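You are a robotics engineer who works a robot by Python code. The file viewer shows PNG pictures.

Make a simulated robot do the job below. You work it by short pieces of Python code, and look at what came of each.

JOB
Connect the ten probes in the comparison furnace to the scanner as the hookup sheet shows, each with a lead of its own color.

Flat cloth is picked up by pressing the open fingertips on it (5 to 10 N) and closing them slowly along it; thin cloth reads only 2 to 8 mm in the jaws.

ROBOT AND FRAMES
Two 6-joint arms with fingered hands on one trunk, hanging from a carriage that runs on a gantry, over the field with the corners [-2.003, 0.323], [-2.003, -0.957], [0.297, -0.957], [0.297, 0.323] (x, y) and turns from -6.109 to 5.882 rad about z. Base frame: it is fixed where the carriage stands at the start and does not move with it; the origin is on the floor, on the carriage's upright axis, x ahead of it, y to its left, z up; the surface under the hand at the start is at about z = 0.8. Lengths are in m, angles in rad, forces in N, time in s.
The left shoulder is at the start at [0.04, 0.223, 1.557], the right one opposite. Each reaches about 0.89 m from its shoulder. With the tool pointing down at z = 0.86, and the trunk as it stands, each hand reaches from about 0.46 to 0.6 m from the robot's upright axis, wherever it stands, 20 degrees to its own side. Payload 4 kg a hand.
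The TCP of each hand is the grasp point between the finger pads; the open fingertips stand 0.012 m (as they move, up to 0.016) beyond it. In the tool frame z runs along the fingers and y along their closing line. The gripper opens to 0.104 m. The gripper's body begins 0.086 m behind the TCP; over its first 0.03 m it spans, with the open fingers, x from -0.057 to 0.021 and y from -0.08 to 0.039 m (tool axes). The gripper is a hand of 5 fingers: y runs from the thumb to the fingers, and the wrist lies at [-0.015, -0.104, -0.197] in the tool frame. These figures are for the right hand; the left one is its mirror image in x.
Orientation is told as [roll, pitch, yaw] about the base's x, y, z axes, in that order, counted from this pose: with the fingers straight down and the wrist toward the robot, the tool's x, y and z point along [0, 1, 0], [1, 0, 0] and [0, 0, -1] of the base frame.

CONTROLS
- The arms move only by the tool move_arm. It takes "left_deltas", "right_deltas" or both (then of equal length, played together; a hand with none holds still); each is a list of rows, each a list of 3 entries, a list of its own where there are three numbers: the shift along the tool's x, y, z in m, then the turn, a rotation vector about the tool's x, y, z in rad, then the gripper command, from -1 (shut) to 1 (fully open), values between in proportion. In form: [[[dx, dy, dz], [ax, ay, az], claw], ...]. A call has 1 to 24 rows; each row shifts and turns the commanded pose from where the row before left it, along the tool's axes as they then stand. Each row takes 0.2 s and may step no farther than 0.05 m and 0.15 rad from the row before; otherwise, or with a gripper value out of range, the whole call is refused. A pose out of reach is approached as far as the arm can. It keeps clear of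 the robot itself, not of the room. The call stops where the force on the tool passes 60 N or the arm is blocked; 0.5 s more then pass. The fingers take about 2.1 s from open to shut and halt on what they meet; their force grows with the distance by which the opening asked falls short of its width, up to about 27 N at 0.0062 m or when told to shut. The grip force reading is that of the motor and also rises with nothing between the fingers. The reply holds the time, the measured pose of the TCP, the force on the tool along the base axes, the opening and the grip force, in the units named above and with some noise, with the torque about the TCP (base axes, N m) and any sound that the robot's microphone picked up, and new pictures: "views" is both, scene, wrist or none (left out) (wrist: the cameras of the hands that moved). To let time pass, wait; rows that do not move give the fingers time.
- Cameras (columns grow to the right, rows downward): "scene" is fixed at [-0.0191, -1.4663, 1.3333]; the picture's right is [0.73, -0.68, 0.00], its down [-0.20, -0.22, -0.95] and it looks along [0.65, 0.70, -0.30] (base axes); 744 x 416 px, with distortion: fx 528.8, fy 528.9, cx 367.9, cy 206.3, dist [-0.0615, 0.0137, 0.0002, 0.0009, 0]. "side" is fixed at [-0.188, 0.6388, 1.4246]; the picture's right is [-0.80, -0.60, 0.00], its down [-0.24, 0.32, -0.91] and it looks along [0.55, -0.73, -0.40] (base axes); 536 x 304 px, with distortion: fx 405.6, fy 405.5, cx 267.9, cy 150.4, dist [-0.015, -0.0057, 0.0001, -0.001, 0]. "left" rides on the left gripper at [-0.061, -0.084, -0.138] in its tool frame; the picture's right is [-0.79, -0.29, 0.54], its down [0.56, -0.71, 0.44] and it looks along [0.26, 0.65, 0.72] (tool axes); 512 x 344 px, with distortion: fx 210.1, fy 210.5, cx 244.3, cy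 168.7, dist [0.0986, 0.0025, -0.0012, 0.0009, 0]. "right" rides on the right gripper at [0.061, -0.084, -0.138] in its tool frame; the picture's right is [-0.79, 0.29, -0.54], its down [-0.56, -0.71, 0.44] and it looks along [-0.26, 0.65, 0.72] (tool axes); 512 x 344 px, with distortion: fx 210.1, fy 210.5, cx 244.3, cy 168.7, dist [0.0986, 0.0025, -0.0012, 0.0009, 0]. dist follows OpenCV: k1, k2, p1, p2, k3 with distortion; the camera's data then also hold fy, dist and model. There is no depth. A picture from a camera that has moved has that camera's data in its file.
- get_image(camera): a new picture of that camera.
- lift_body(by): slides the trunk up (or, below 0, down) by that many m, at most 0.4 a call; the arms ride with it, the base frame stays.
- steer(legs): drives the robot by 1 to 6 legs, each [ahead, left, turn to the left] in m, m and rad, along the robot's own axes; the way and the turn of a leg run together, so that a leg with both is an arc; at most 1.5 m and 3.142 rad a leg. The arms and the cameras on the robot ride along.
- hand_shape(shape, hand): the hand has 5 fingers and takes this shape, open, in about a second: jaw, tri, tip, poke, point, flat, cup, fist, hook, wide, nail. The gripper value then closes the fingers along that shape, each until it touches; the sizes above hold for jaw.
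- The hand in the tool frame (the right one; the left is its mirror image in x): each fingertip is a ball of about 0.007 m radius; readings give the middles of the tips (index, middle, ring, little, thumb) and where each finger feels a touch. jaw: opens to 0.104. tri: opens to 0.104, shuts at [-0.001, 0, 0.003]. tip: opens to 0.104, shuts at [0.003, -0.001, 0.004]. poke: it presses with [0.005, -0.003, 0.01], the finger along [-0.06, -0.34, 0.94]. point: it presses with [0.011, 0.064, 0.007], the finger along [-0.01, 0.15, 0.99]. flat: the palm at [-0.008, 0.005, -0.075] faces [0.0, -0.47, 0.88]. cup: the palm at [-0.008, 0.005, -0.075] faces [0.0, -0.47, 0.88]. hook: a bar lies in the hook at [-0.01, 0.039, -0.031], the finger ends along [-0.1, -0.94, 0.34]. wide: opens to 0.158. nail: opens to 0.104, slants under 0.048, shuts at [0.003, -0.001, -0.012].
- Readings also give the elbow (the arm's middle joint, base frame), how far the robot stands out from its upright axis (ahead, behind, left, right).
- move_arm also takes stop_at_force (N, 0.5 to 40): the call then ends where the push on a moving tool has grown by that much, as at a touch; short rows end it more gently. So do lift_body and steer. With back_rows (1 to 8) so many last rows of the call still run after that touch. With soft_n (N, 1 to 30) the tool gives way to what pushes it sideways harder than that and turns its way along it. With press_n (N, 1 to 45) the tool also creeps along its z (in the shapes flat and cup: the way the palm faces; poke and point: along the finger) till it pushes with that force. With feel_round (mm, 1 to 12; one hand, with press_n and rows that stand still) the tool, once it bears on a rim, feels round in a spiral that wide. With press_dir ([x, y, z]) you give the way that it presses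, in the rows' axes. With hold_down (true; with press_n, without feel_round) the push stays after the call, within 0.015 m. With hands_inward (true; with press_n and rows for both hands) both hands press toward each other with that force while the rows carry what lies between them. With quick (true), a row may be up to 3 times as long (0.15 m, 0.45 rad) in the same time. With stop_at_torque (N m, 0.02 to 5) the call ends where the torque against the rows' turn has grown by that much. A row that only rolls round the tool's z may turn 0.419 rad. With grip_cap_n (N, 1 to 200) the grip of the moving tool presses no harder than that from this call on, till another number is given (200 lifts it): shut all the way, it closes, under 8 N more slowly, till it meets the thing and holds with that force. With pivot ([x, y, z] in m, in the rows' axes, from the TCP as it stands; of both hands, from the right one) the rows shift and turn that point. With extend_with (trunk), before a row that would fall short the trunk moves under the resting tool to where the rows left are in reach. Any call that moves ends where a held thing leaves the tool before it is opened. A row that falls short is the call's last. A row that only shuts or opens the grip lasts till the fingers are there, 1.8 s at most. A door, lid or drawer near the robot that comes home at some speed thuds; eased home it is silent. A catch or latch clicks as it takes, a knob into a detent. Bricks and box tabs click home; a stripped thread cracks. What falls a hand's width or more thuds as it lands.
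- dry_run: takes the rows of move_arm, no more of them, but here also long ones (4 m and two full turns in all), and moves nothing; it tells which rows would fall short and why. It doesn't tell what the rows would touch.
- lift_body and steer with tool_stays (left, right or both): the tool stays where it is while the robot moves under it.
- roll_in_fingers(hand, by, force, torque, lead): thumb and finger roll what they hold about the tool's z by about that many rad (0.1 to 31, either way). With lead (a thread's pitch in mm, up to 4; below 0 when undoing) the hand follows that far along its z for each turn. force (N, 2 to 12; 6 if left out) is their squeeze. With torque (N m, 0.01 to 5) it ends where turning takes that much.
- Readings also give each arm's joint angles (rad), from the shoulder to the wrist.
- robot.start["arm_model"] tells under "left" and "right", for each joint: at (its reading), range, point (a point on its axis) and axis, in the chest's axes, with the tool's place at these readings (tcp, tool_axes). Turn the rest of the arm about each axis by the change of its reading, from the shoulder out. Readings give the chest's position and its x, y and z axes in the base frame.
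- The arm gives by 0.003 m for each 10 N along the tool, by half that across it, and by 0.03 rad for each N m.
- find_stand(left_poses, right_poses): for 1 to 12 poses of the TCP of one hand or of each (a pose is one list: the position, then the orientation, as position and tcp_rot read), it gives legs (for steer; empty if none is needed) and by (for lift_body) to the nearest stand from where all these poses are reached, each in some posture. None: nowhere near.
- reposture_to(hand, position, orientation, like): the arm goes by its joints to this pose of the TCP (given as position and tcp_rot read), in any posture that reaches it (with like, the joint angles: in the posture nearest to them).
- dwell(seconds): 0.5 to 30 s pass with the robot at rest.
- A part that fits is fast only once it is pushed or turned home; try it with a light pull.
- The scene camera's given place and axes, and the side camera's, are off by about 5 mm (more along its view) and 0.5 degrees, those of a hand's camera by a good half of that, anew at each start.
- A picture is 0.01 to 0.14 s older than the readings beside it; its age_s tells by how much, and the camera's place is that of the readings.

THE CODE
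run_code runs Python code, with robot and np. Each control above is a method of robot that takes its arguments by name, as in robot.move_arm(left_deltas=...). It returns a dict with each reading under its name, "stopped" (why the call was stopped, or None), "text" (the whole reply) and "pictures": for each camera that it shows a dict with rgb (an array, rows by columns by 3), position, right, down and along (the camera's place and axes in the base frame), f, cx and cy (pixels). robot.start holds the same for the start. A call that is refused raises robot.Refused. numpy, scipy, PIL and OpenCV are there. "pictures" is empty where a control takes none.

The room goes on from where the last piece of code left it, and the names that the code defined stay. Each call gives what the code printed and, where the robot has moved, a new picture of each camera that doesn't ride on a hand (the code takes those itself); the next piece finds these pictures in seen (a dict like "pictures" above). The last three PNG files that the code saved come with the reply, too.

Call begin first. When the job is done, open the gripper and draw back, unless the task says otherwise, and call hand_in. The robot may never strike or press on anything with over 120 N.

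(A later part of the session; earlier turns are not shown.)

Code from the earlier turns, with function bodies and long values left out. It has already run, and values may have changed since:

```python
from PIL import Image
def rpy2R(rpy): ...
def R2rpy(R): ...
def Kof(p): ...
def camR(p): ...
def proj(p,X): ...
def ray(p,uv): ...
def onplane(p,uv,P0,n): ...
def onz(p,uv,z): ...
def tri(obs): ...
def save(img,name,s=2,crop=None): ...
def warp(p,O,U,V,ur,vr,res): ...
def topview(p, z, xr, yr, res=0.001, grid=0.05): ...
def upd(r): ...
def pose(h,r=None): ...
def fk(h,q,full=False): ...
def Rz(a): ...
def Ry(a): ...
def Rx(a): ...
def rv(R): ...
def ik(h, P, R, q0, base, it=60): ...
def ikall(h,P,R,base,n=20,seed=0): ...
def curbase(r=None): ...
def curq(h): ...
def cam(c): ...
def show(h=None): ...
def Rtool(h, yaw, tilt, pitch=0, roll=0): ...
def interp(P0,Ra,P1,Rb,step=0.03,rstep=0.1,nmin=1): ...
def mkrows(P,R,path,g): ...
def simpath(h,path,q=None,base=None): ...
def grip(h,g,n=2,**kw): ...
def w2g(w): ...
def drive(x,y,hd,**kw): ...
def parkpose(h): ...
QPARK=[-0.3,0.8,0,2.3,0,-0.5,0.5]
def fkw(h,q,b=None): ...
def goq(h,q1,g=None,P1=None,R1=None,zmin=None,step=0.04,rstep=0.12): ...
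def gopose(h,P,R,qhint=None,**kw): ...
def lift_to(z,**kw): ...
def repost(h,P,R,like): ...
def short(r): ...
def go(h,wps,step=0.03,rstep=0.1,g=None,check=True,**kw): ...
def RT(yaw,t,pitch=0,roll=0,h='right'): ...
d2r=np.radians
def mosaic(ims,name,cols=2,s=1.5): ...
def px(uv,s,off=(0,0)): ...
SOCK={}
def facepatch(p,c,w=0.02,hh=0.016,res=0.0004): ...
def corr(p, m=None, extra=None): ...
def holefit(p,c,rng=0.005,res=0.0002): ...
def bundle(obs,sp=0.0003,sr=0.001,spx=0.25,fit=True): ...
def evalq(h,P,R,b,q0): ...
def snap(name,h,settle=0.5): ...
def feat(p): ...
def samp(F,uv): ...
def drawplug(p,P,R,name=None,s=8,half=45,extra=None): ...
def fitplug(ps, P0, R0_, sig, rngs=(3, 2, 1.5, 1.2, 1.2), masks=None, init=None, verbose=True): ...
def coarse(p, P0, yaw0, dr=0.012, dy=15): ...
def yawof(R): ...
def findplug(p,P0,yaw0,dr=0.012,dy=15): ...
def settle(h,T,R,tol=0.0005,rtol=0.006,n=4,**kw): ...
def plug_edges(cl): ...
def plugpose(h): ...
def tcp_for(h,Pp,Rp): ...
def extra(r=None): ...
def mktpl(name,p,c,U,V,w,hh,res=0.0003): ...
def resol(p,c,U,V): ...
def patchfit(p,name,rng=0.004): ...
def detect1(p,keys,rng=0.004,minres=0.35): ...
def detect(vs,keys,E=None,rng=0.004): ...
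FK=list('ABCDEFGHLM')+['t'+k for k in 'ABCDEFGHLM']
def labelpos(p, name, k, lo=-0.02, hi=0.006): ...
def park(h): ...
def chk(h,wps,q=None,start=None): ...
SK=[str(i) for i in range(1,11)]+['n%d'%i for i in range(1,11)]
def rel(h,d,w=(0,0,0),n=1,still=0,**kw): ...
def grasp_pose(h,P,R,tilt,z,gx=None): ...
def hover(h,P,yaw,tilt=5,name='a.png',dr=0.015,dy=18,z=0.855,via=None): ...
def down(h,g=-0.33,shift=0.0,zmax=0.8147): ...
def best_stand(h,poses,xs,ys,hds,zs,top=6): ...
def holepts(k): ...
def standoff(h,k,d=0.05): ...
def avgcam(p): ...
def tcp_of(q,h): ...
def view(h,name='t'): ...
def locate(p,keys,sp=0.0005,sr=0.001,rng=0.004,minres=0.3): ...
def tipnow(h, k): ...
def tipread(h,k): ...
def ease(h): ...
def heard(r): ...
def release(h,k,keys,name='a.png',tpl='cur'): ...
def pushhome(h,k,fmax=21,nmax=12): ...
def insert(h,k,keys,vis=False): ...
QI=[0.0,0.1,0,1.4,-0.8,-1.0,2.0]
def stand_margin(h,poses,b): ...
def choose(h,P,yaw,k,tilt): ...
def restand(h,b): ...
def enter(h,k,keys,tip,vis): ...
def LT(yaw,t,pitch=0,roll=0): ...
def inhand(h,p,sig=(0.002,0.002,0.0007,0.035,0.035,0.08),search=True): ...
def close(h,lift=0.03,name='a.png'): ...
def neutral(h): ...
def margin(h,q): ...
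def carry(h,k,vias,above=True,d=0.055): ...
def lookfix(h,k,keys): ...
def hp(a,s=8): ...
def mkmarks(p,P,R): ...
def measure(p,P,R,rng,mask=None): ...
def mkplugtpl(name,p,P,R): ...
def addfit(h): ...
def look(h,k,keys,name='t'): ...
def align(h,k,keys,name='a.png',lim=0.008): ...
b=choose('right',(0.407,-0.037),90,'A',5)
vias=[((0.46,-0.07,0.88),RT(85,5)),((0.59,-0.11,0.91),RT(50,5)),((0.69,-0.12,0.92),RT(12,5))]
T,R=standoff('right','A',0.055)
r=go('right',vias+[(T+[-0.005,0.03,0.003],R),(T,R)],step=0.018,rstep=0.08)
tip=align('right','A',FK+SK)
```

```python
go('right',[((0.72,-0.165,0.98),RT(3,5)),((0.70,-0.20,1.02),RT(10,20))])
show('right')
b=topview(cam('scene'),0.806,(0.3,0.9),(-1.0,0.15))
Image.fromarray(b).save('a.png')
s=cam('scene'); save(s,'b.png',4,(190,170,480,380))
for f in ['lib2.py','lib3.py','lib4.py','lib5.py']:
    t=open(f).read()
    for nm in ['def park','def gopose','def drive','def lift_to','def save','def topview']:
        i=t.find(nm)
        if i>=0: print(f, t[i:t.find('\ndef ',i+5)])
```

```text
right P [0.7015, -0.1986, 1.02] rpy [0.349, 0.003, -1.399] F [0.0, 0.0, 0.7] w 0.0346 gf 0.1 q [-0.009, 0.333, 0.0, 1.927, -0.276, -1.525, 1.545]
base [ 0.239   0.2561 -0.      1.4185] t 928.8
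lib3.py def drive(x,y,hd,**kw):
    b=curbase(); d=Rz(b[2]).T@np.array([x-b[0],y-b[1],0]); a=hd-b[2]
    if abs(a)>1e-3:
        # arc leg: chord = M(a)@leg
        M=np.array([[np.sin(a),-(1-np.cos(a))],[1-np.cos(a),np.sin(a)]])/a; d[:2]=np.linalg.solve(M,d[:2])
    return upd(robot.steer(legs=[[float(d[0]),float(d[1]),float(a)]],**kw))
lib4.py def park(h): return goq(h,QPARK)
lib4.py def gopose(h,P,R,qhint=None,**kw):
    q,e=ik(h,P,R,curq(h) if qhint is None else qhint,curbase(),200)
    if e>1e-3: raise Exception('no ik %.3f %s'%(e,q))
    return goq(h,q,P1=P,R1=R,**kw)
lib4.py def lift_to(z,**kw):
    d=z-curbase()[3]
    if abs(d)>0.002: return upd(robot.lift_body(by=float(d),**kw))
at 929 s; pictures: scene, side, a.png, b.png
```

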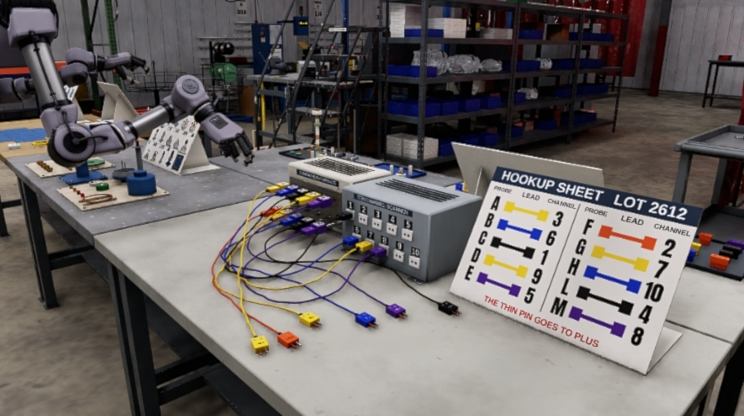

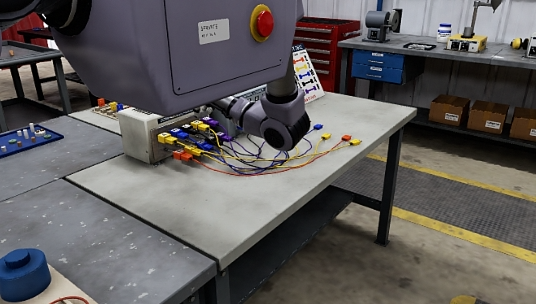

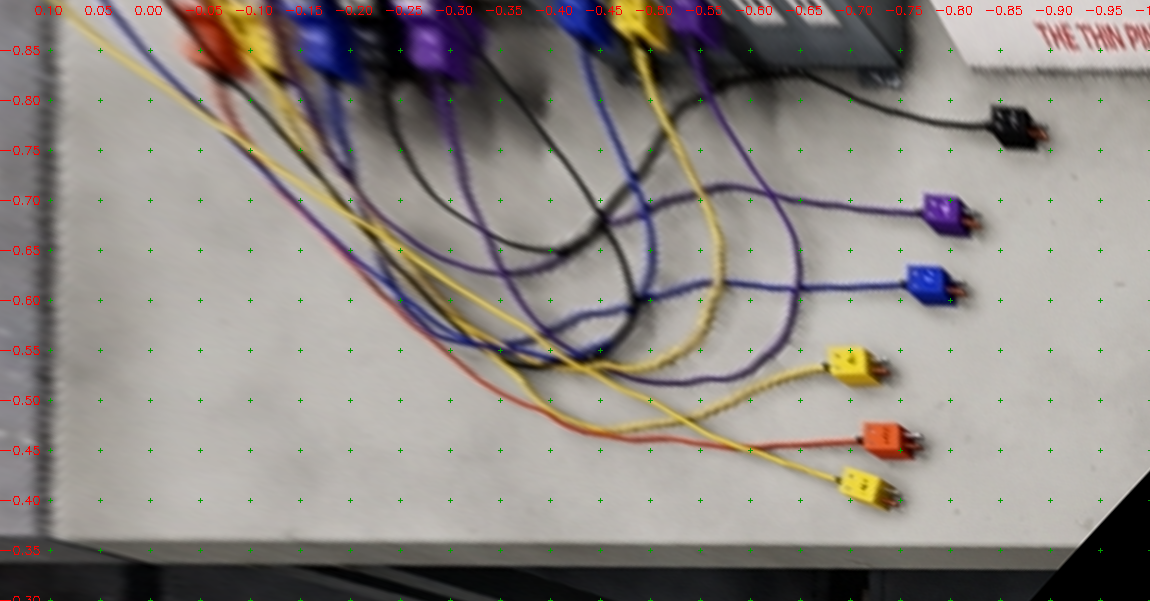

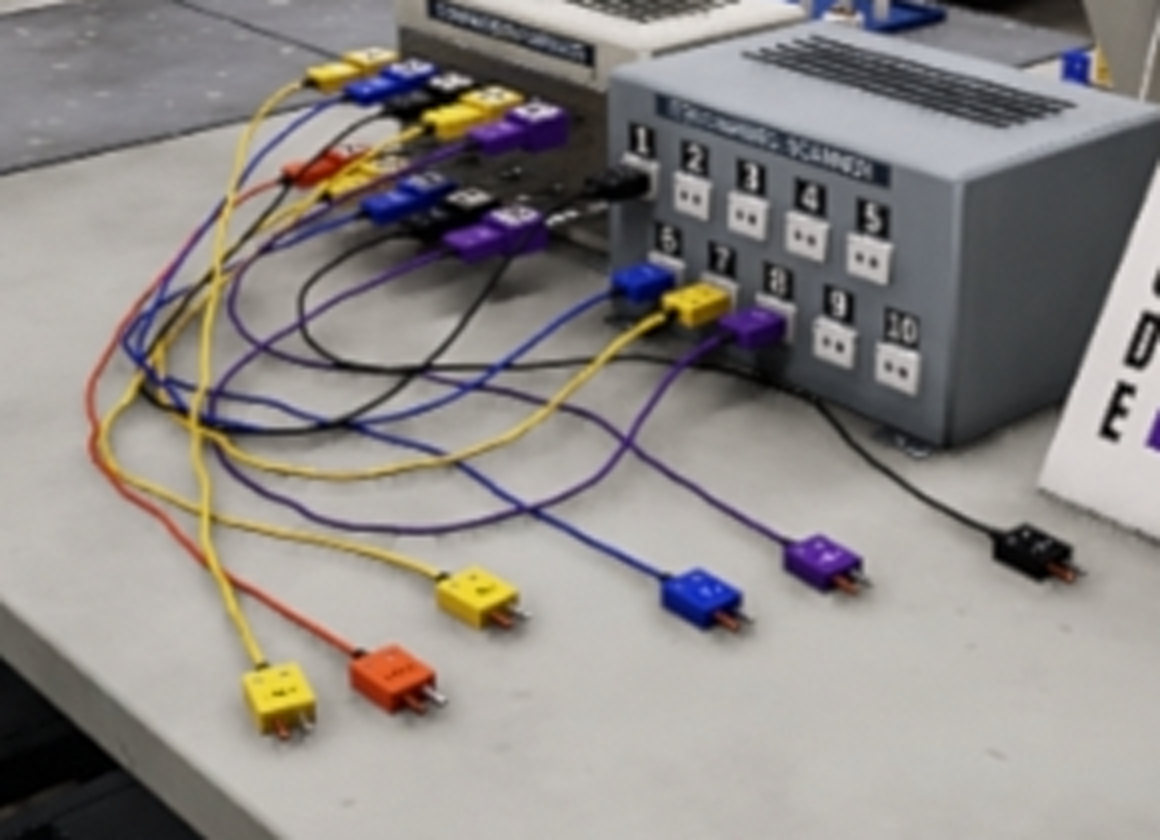

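```python
goq('right',QPARK,zmin=1.0); show('right'); show('left')
r=drive(0.2,-0.93,0); print(r['stopped']); r=drive(0.18,-0.945,-0.35); print(r['stopped'],curbase())
a=topview(cam('side'),0.806,(0.3,0.9),(-1.0,0.15)); Image.fromarray(a).save('a.png')
```

```text
right P [0.7368, -0.0867, 1.2021] rpy [-0.361, -0.744, 0.452] F [-0.6, 0.6, 0.3] w 0.0346 gf 0.1 q [-0.284, 0.759, 0.0, 2.318, 0.042, -0.536, 0.426]
base [ 0.239   0.2561 -0.      1.4185] t 932.5
left P [0.7403, 0.5927, 1.2001] rpy [0.366, -0.747, -0.462] F [1.0, -0.3, 0.1] w 0.0361 gf 0.1 q [-0.286, 0.77, 0.0, 2.297, 0.035, -0.508, 0.438]
base [ 0.239   0.2561 -0.      1.4185] t 932.5
None
None [ 0.1769 -0.9451 -0.347   1.4181]
at 940 s; pictures: scene, side, a.png
```

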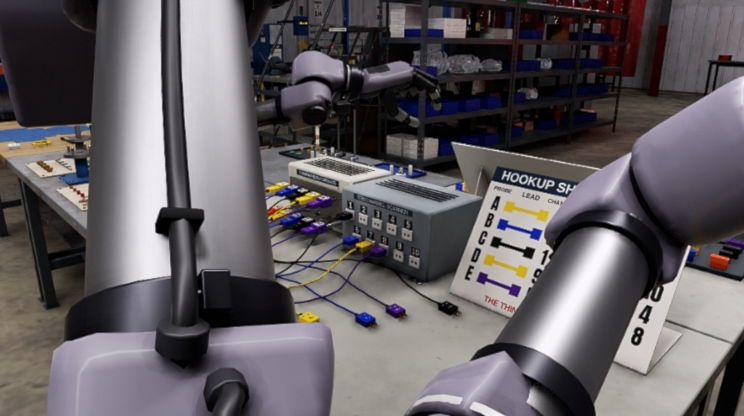

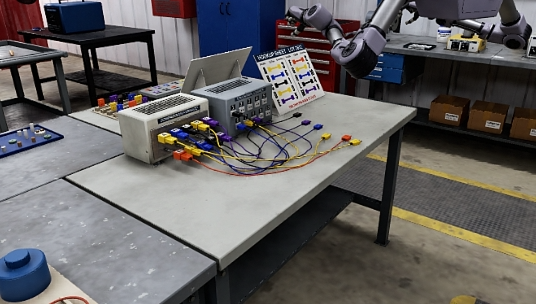

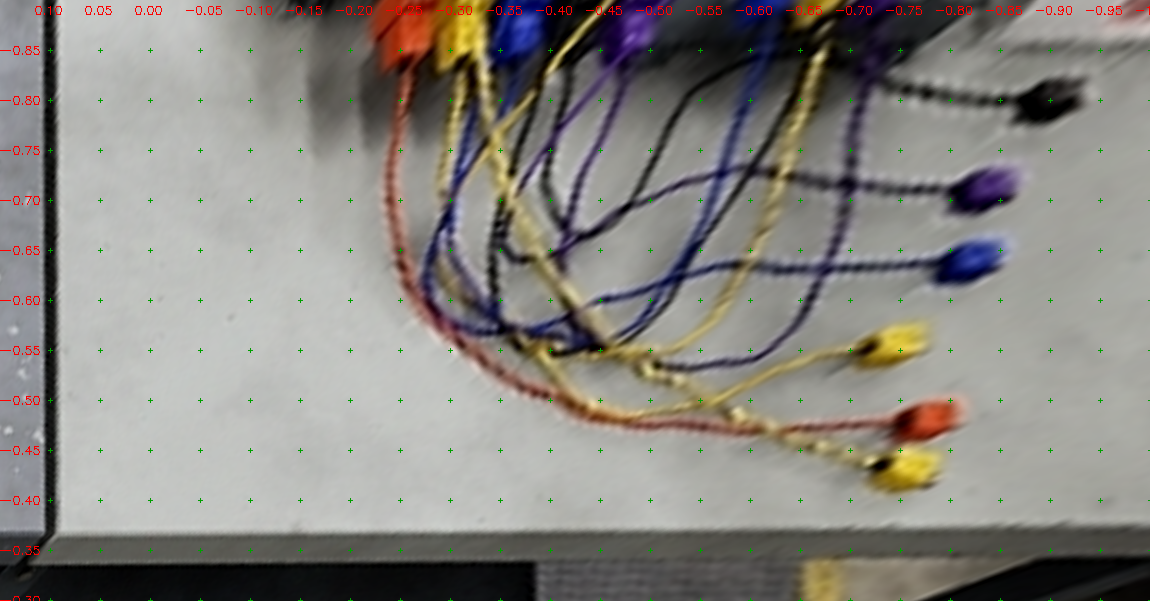

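```python
gopose('left',(0.66,-0.68,1.02),LT(0,30),QI,zmin=0.99,g=0.3); neutral('left'); show('left')
print(SK, [k for k in SOCK])
b=choose('left',(0.535,-0.705),-90,'9',7); print(b)
p=view('left'); save(p,'a.png',2)
```

```text
left P [0.631, -0.7292, 0.9587] rpy [-0.12, 0.0, 0.839] F [-0.3, -0.1, -0.8] w 0.067 gf 0.1 q [-0.271, -0.005, 0.0, 2.077, -0.559, -1.449, 1.192]
base [ 0.1768 -0.9452 -0.347   1.4181] t 947.1
['1', '2', '3', '4', '5', '6', '7', '8', '9', '10', 'n1', 'n2', 'n3', 'n4', 'n5', 'n6', 'n7', 'n8', 'n9', 'n10'] ['A', 'B', 'C', 'D', 'E', 'F', 'G', 'H', 'L', 'M', 'tB', 'tC', 'tD', 'tE', 'tF', 'tG', 'tH', 'tL', 'tM', '1', '6', '2', '7', '3', '8', '4', '9', '5', '10', 'n1', 'n2', 'n3', 'n4', 'n5', 'n6', 'n7', 'n8', 'n9', 'n10']
now 0.13 best (np.float64(0.2803800326644943), (0.24, -0.953, -0.25, 1.4))
(0.24, -0.953, -0.25, 1.4)
at 948 s; pictures: scene, side, a.png
```

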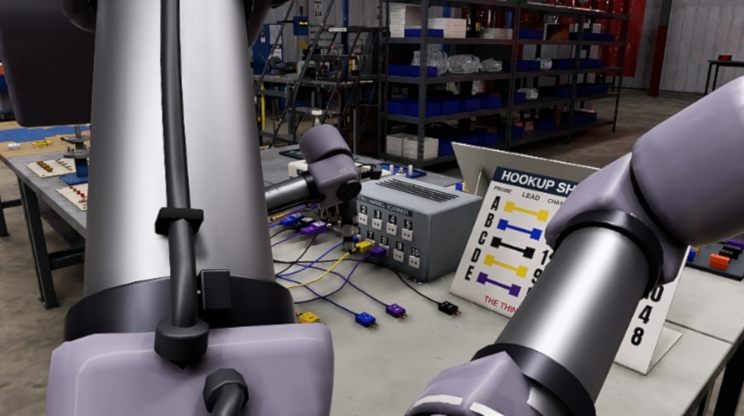

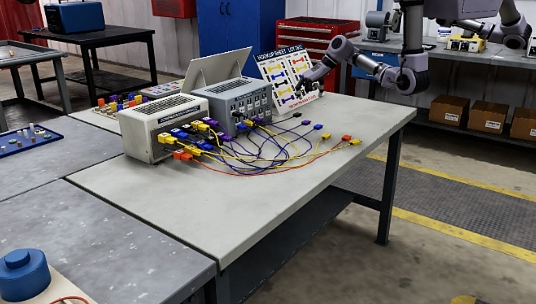

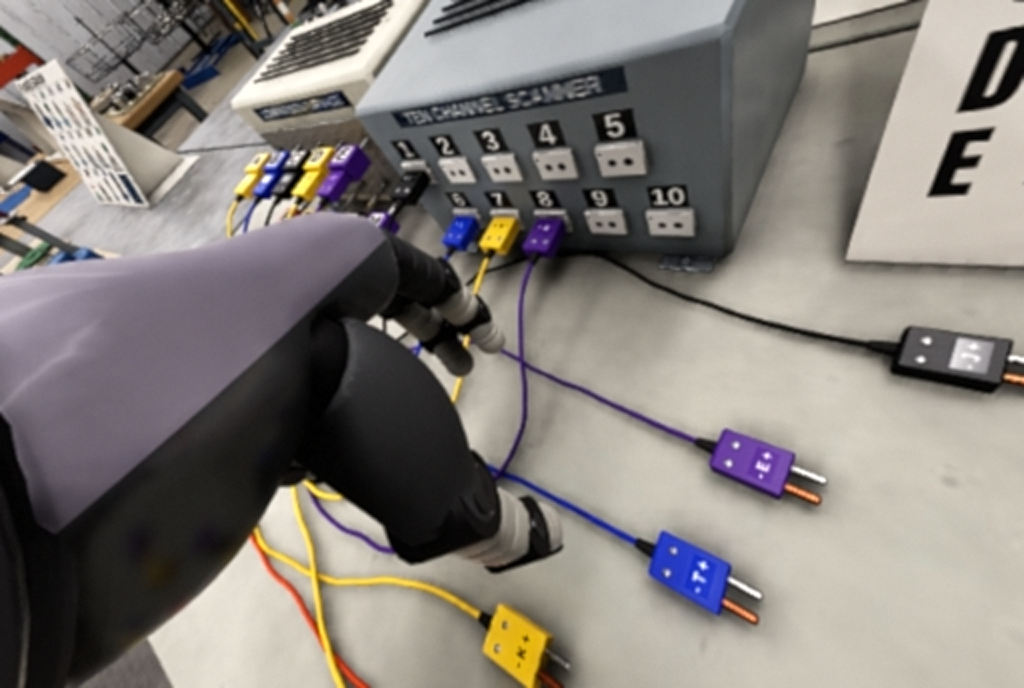

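```python
go('left',((0.63,-0.71,0.92),LT(-45,7)))
restand('left',(0.23,-0.953,-0.27,1.41))
chk('left',[((0.58,-0.70,0.90),LT(-70,7)),((0.535,-0.69,0.885),LT(-90,7)),((0.535,-0.705,0.812),LT(-90,7)),((0.62,-0.70,0.92),LT(-50,7)),((0.69,-0.68,0.90),LT(-8,7)),((0.815,-0.669,0.851),LT(0,7))])
hover('left',(0.535,-0.725),-90,7,via=[((0.58,-0.70,0.90),LT(-70,7))]); show('left')
```

```text
stand [ 0.2323 -0.954  -0.266   1.4117] [ 0.6313 -0.7121  0.9204]
[ 0.58 -0.7   0.9 ] [-0.68  0.14  2.16 -0.29 -0.94  0.88] err 0.0000 marg 0.22 j6 0.94
[ 0.535 -0.69   0.885] [-0.87  0.33  2.17 -0.07 -0.67  0.67] err 0.0000 marg 0.28 j6 0.67
[ 0.535 -0.705  0.812] [-0.74  0.17  1.92 -0.06 -0.54  0.51] err 0.0000 marg 0.32 j6 0.54
[ 0.62 -0.7   0.92] [-0.48  0.03  2.12 -0.47 -1.2   1.1 ] err 0.0000 marg 0.28 j6 0.58
[ 0.69 -0.68  0.9 ] [-0.1   0.01  1.73 -0.64 -1.6   1.71] err 0.0000 marg 0.25 j6 1.23
[ 0.815 -0.669  0.851] [ 0.31  0.09  1.07 -0.58 -1.46  1.94] err 0.0000 marg 0.28 j6 1.46
fit d mm [ 0.34 -0.95 -0.  ] deg [0.  0.  2.6] med px 0.12 inl 0.80
plug [ 0.5389 -0.7303  0.8063] yaw -87.4 score 0.71
left P [0.5353, -0.6903, 0.8557] rpy [-0.121, 0.0, 0.001] F [0.1, -0.6, 0.2] w 0.0484 gf 0.0 q [-0.826, 0.286, 0.0, 2.059, -0.07, -0.599, 0.63]
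base [ 0.2323 -0.954  -0.266   1.4117] t 954.3
at 954 s; pictures: scene, side, a.png
```

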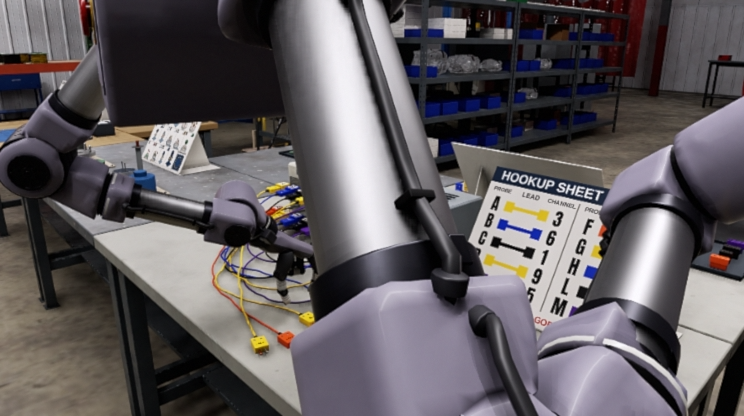

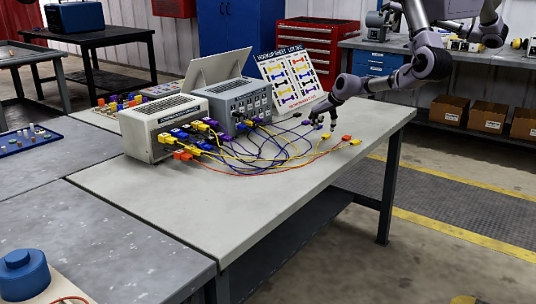

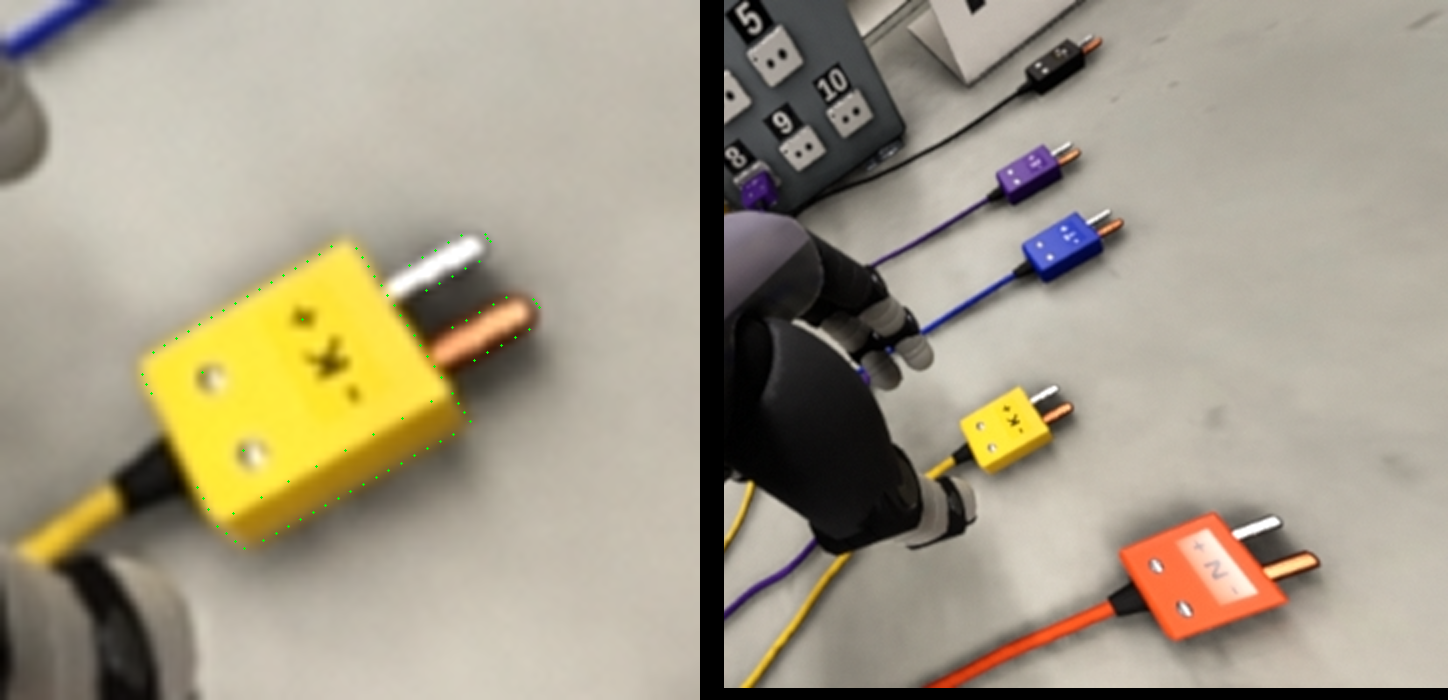

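```python
down('left'); close('left',name='b.png')
vias=[((0.56,-0.71,0.89),LT(-80,7)),((0.62,-0.71,0.91),LT(-50,7)),((0.69,-0.69,0.89),LT(-10,7))]
carry('left','9',vias,above=True,d=0.055)
tip=align('left','9',SK+FK)
```

```text
fit d mm [-0.48 -0.54 -0.  ] deg [-0.   0.   0.4] med px 0.33 inl 0.68
plug [ 0.5394 -0.7279  0.8063] yaw -87.0 score 0.55
STOPPED: stopped in row 8 (left hand): the force on the tool changed by as much as was asked; the commanded pose now lies on the row's line, as far along as the tool got
down z 0.8132 F [0.03, -0.23, 0.56] touch None
fit d mm [-0.46 -0.25  0.  ] deg [ 0.   0.  -0.6] med px 0.25 inl 0.70
plug [ 0.539  -0.7274  0.8064] yaw -87.6 score 0.62
plug in tool [-19.1  -0.1   9.4]
closed w 0.0153 gf 27.2 z 0.8134 F [-0.08, 0.04, 1.5] touch [[-0.0069, 0.0106, 0.0038], [0.0096, 0.0104, 0.0031], None, None, [0.001, -0.0141, 0.0026]]
fit d mm [ 0.96  0.27 -0.04] deg [-0.1  0.6 -0.6] med px 0.46 inl 0.53
tips in tool mm [-35.28  -2.33  11.89] copper a* 33
fit d mm [-0.05  0.11 -0.17] deg [-0.3  0.9 -0.2] med px 0.32 inl 0.69
tips in tool mm [-35.12  -2.6   12.59] copper a* 28
F [0.34, -0.19, -0.2] w 0.0145
locate ['3', '4', '5', '9', '10', 'n5', 'n8', 'n9', 'n10'] shift [-0.5  0.   0.3] res 0.1
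fit d mm [ 0.41 -0.22 -0.18] deg [-0.3  0.9  1.4] med px 0.33 inl 0.73
tips in tool mm [-35.59  -1.99  12.62] copper a* 18
tip-hole mm [-55.45   0.09  -0.36] deg [0.  0.  0.7] F [0.06, 0.25, -0.34] dev 0.4
locate ['4', '5', '10', 'n4', 'n5', 'n10'] shift [-0.1 -0.3  0.6] res 0.29
fit d mm [ 0.41 -0.29 -0.15] deg [-0.3  0.8  1.3] med px 0.40 inl 0.64
tips in tool mm [-35.59  -2.16  12.59] copper a* 21
tip-hole mm [-29.69  -0.59   0.04] deg [-0.   0.   0.3] F [-0.17, -0.01, -0.4] dev 0.2
at 971 s; pictures: scene, side, b.png, a.png
```

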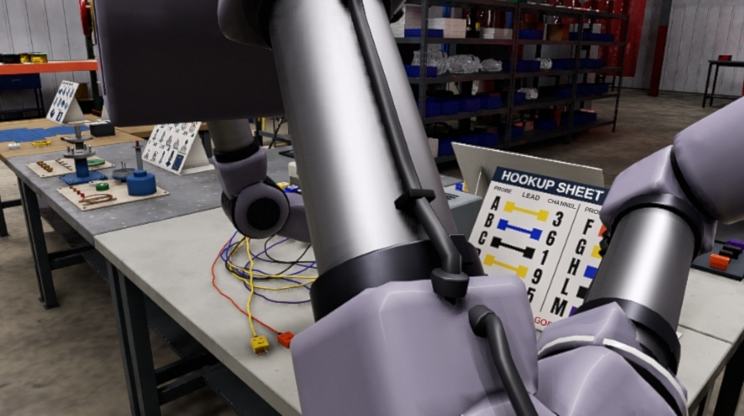

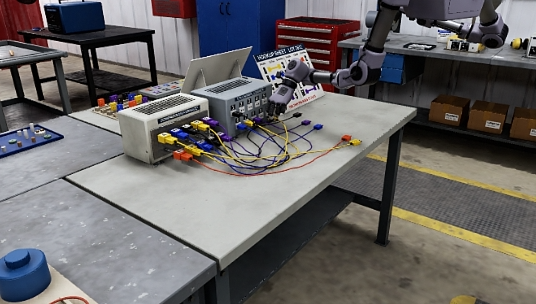

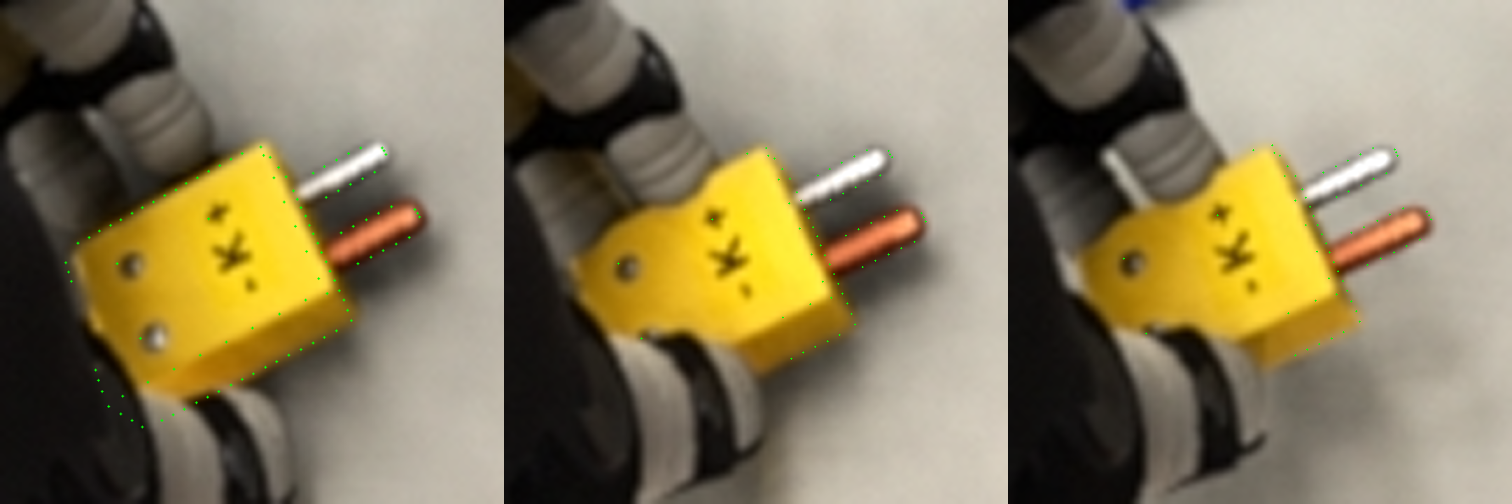

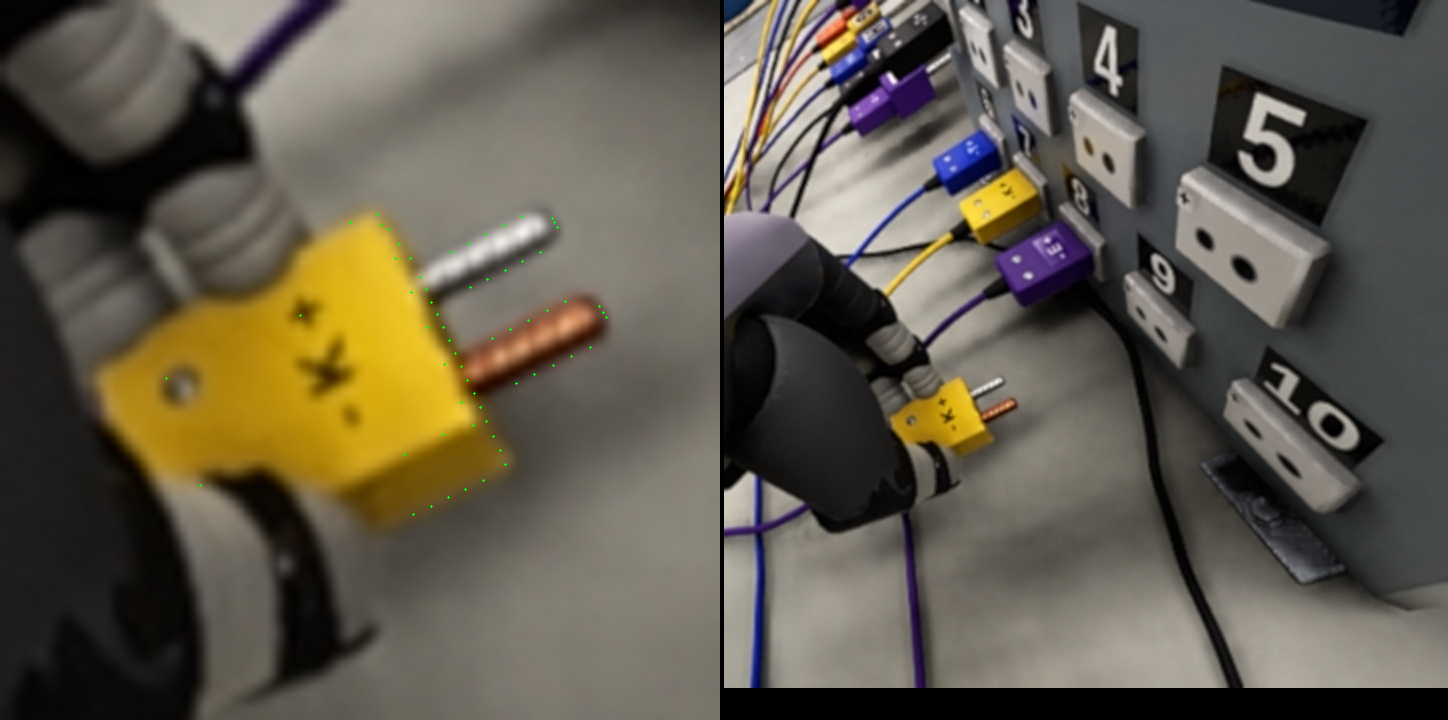

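```python
enter('left','9',SK+FK,tip,False); pushhome('left','9'); release('left','9',FK+SK)
```

```text
tip(read) mm [-4.8  0.1  0.7] F [-0.28, 0.16, -0.1] T [-0.02, 0.02, -0.05] w 0.0141
  tip(read) mm [ 5.9  1.  -0.5] F [-3.42, 0.93, 0.08] T [0.05, 0.02, 0.02] w 0.0141
  push [8.6 0.  0.9] F [-2.8  0.6  0. ] 
  push [ 9.7 -1.4 -0.3] F [-6.5  0.   1.1] 
  push [11.2  0.8 -1. ] F [-9.3  0.1  2.2] 
  push [13.   0.4 -0.4] F [-12.3   0.6   1.6] 
  push [16.1  0.9  1.9] F [-10.1   0.4   0.5] snap
  push [16.6  0.7  1.8] F [-12.1   1.3   0.2] 
  eased F [-3.41, 0.16, -1.17]
locate ['3', '4', '5', '10', 'n2', 'n3', 'n4', 'n5', 'n8', 'n9', 'n10'] shift [ 0.1 -0.5 -0.6] res 0.12
AFTER RELEASE 9 gap -0.6 side 0.2 sc 0.96
at 992 s; pictures: scene, side, a.png
```

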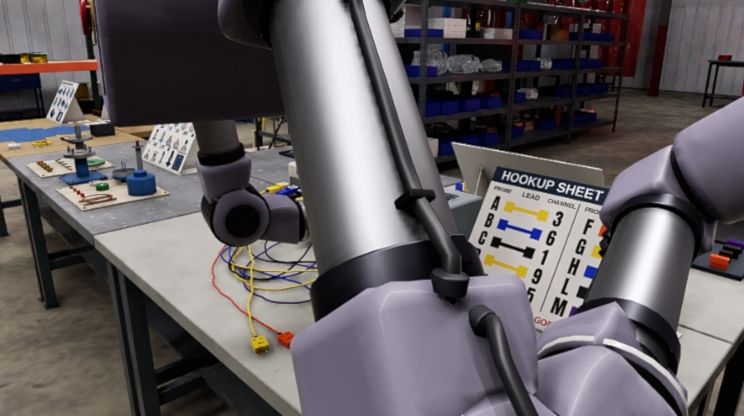

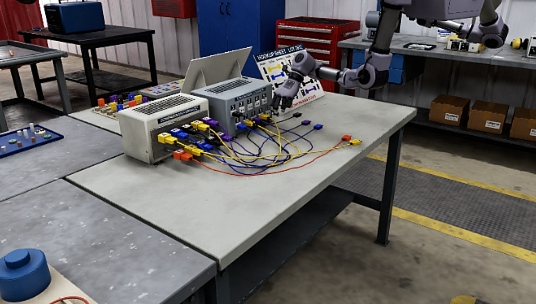

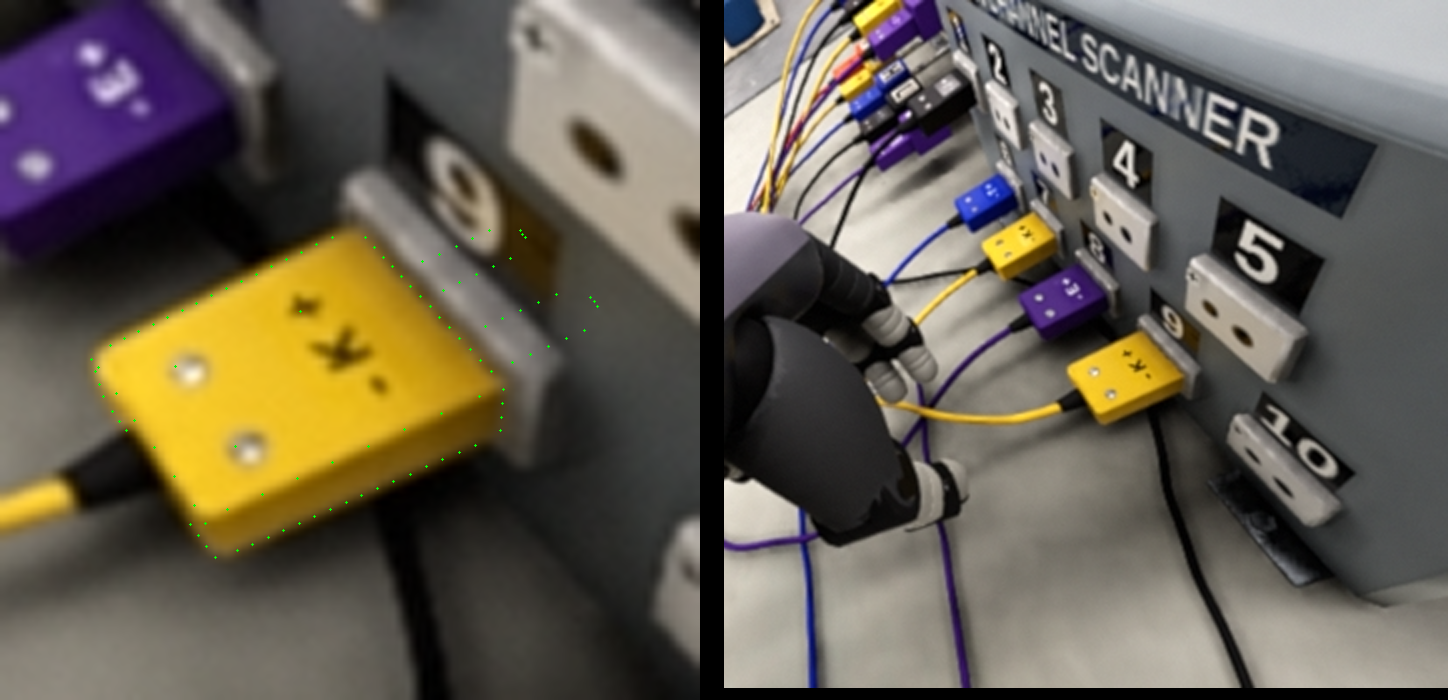

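```python
go('left',[((0.71,-0.69,0.93),LT(-3,7)),((0.62,-0.73,0.92),LT(-45,7))])
p=view('left'); save(p,'b.png',2)
a=topview(cam('side'),0.806,(0.3,0.9),(-1.0,0.15)); Image.fromarray(a).save('a.png')
b=choose('left',(0.46,-0.74),-90,'2',7); print(b)
```

```text
now 0.16 best (np.float64(0.23232974625749803), (0.2, -0.953, -0.25, 1.4))
(0.2, -0.953, -0.25, 1.4)
at 995 s; pictures: scene, side, b.png, a.png
```

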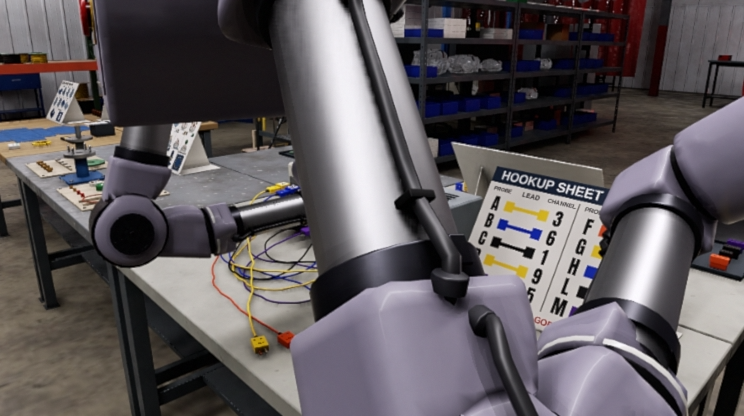

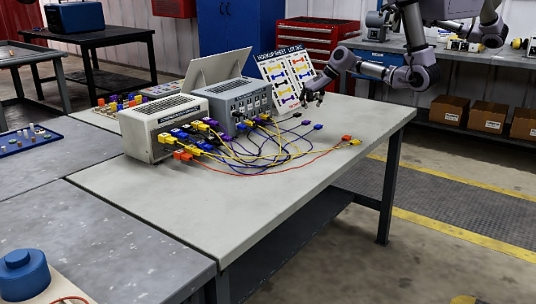

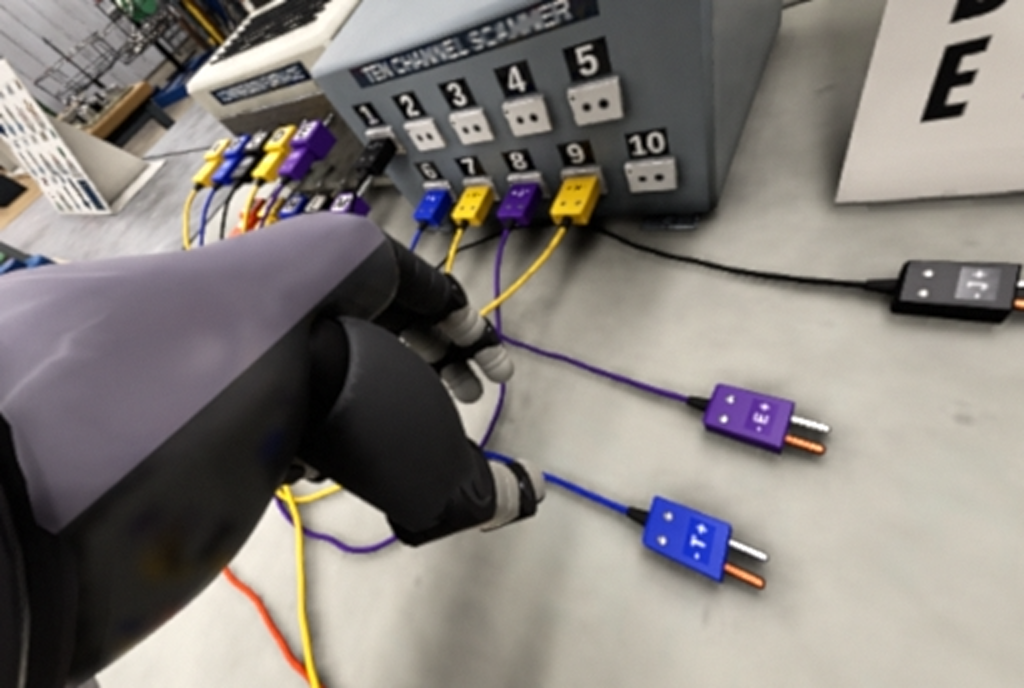

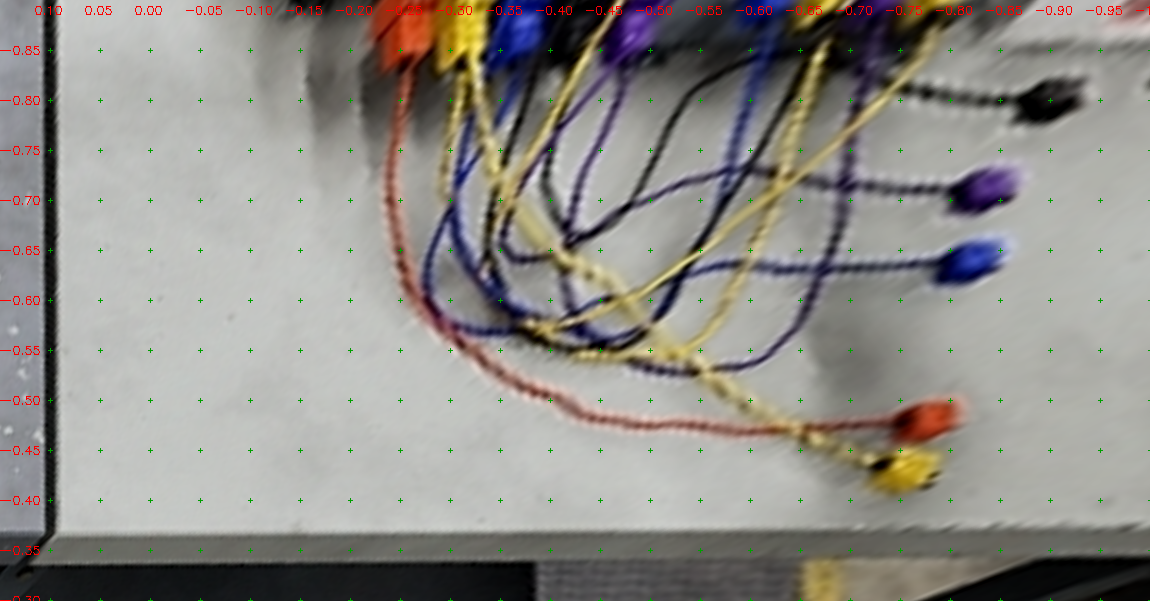

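```python
restand('left',(0.2,-0.953,-0.27,1.41))
chk('left',[((0.54,-0.73,0.90),LT(-70,7)),((0.46,-0.725,0.885),LT(-90,7)),((0.46,-0.74,0.812),LT(-90,7)),((0.60,-0.68,0.93),LT(-50,7)),((0.69,-0.57,0.94),LT(-8,7)),((0.815,-0.544,0.911),LT(0,7))])
hover('left',(0.463,-0.762),-90,7,via=[((0.54,-0.73,0.90),LT(-70,7))]); show('left')
p=view('left'); Py,Ry_=findplug(p,(0.41,-0.742),d2r(-110),0.015,18); drawplug(p,Py,Ry_,'b.png',s=5,half=70)
```

```text
stand [ 0.2011 -0.9531 -0.275   1.4093] [ 0.6206 -0.7292  0.9204]
[ 0.54 -0.73  0.9 ] [-0.67 -0.03  2.18 -0.35 -0.94  0.77] err 0.0000 marg 0.16 j6 0.94
[ 0.46  -0.725  0.885] [-0.94  0.08  2.23 -0.12 -0.65  0.47] err 0.0000 marg 0.21 j6 0.65
[ 0.46  -0.74   0.812] [-0.82 -0.    1.97 -0.15 -0.5   0.42] err 0.0000 marg 0.24 j6 0.50
[ 0.6  -0.68  0.93] [-0.49  0.15  2.15 -0.39 -1.26  1.16] err 0.0000 marg 0.26 j6 0.54
[ 0.69 -0.57  0.94] [-0.12  0.41  1.81 -0.25 -1.69  1.77] err 0.0000 marg 0.31 j6 1.30
[ 0.815 -0.544  0.911] [ 0.33  0.36  1.15 -0.31 -1.5   1.79] err 0.0000 marg 0.33 j6 1.50
fit d mm [ 0.4  -0.12 -0.  ] deg [ 0.  -0.   0.2] med px 0.21 inl 0.80
plug [ 0.4659 -0.7624  0.8063] yaw -89.8 score 0.75
left P [0.4641, -0.7263, 0.8548] rpy [-0.122, -0.005, 0.002] F [-0.1, 0.5, -0.7] w 0.0487 gf 0.0 q [-0.887, 0.059, 0.0, 2.124, -0.127, -0.588, 0.459]
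base [ 0.2011 -0.9531 -0.275   1.4093] t 999.9
fit d mm [-0.6 -0.3  0. ] deg [-0.   0.  -0.7] med px 0.23 inl 0.68
plug [ 0.4136 -0.7386  0.8064] yaw -107.7 score 0.73
at 1000 s; pictures: scene, side, a.png, b.png
```

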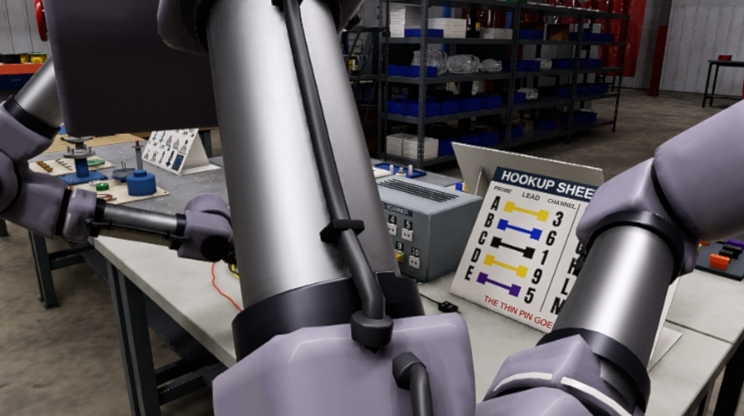

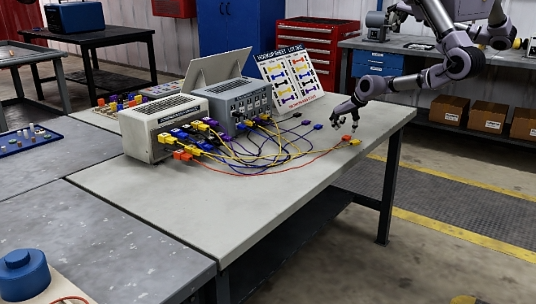

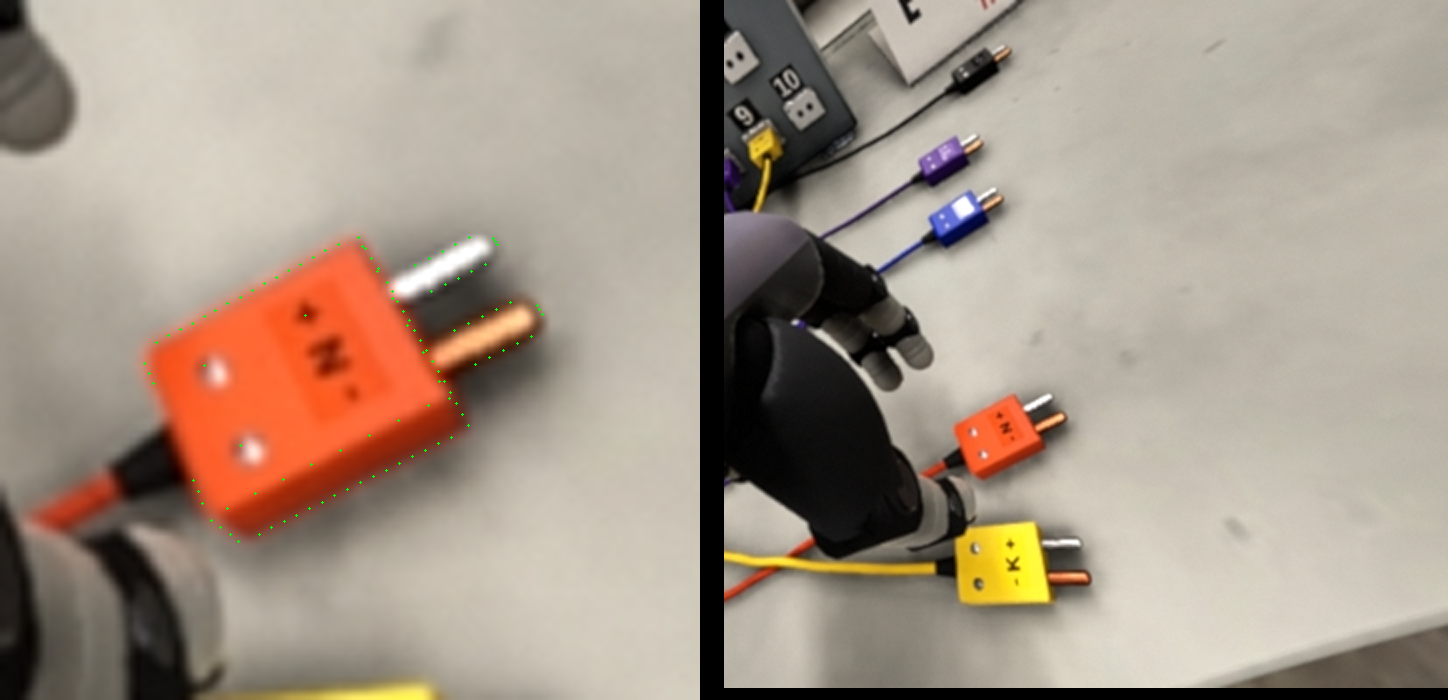

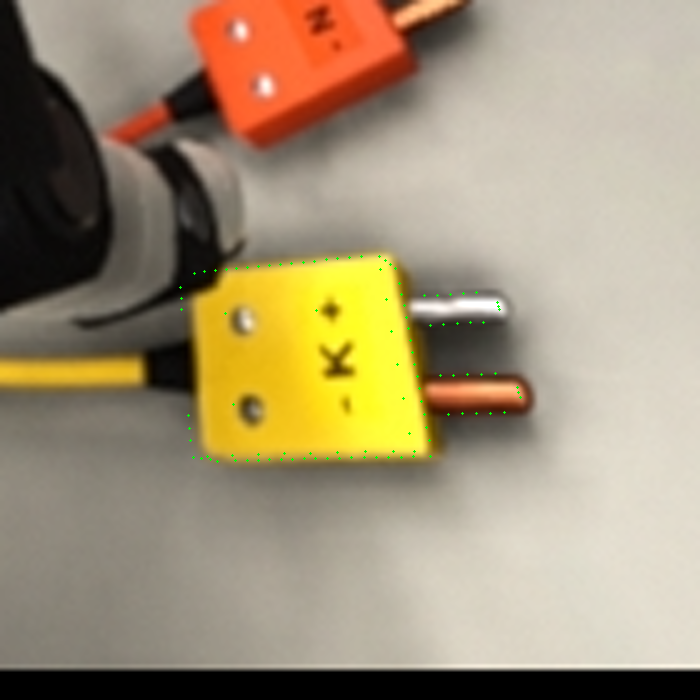

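```python
down('left',g=-0.36); close('left',name='b.png')
p=view('left'); save(p,'a.png',2)
```

```text
fit d mm [-0.07 -0.3  -0.  ] deg [-0.   0.   0.9] med px 0.28 inl 0.70
plug [ 0.4649 -0.7623  0.8063] yaw -88.9 score 0.53
STOPPED: stopped in row 8 (left hand): the force on the tool changed by as much as was asked; the commanded pose now lies on the row's line, as far along as the tool got
down z 0.8117 F [-1.05, -0.57, 3.17] touch [None, [0.0142, 0.0213, 0.0114], None, None, None]
fit d mm [-0.24 -0.56 -0.  ] deg [ 0.  -0.  -1.1] med px 0.30 inl 0.66
plug [ 0.464  -0.7631  0.8063] yaw -90.0 score 0.51
plug in tool [-21.1  -3.    7.8]
closed w 0.0168 gf 26.8 z 0.8114 F [0.6, 0.14, 2.12] touch [[-0.0069, 0.0116, 0.0036], [0.01, 0.012, 0.0043], None, None, [0.0012, -0.0132, 0.003]]
fit d mm [ 0.33  0.38 -0.04] deg [-0.1  0.5 -0.6] med px 0.52 inl 0.47
tips in tool mm [-36.45  -1.23  11.21] copper a* 28
fit d mm [-0.12  0.5  -0.21] deg [-0.1  0.9  0.7] med px 0.27 inl 0.75
tips in tool mm [-36.25  -0.73  11.93] copper a* 27
F [0.45, -0.12, 0.13] w 0.0167
at 1010 s; pictures: scene, side, b.png, a.png
```

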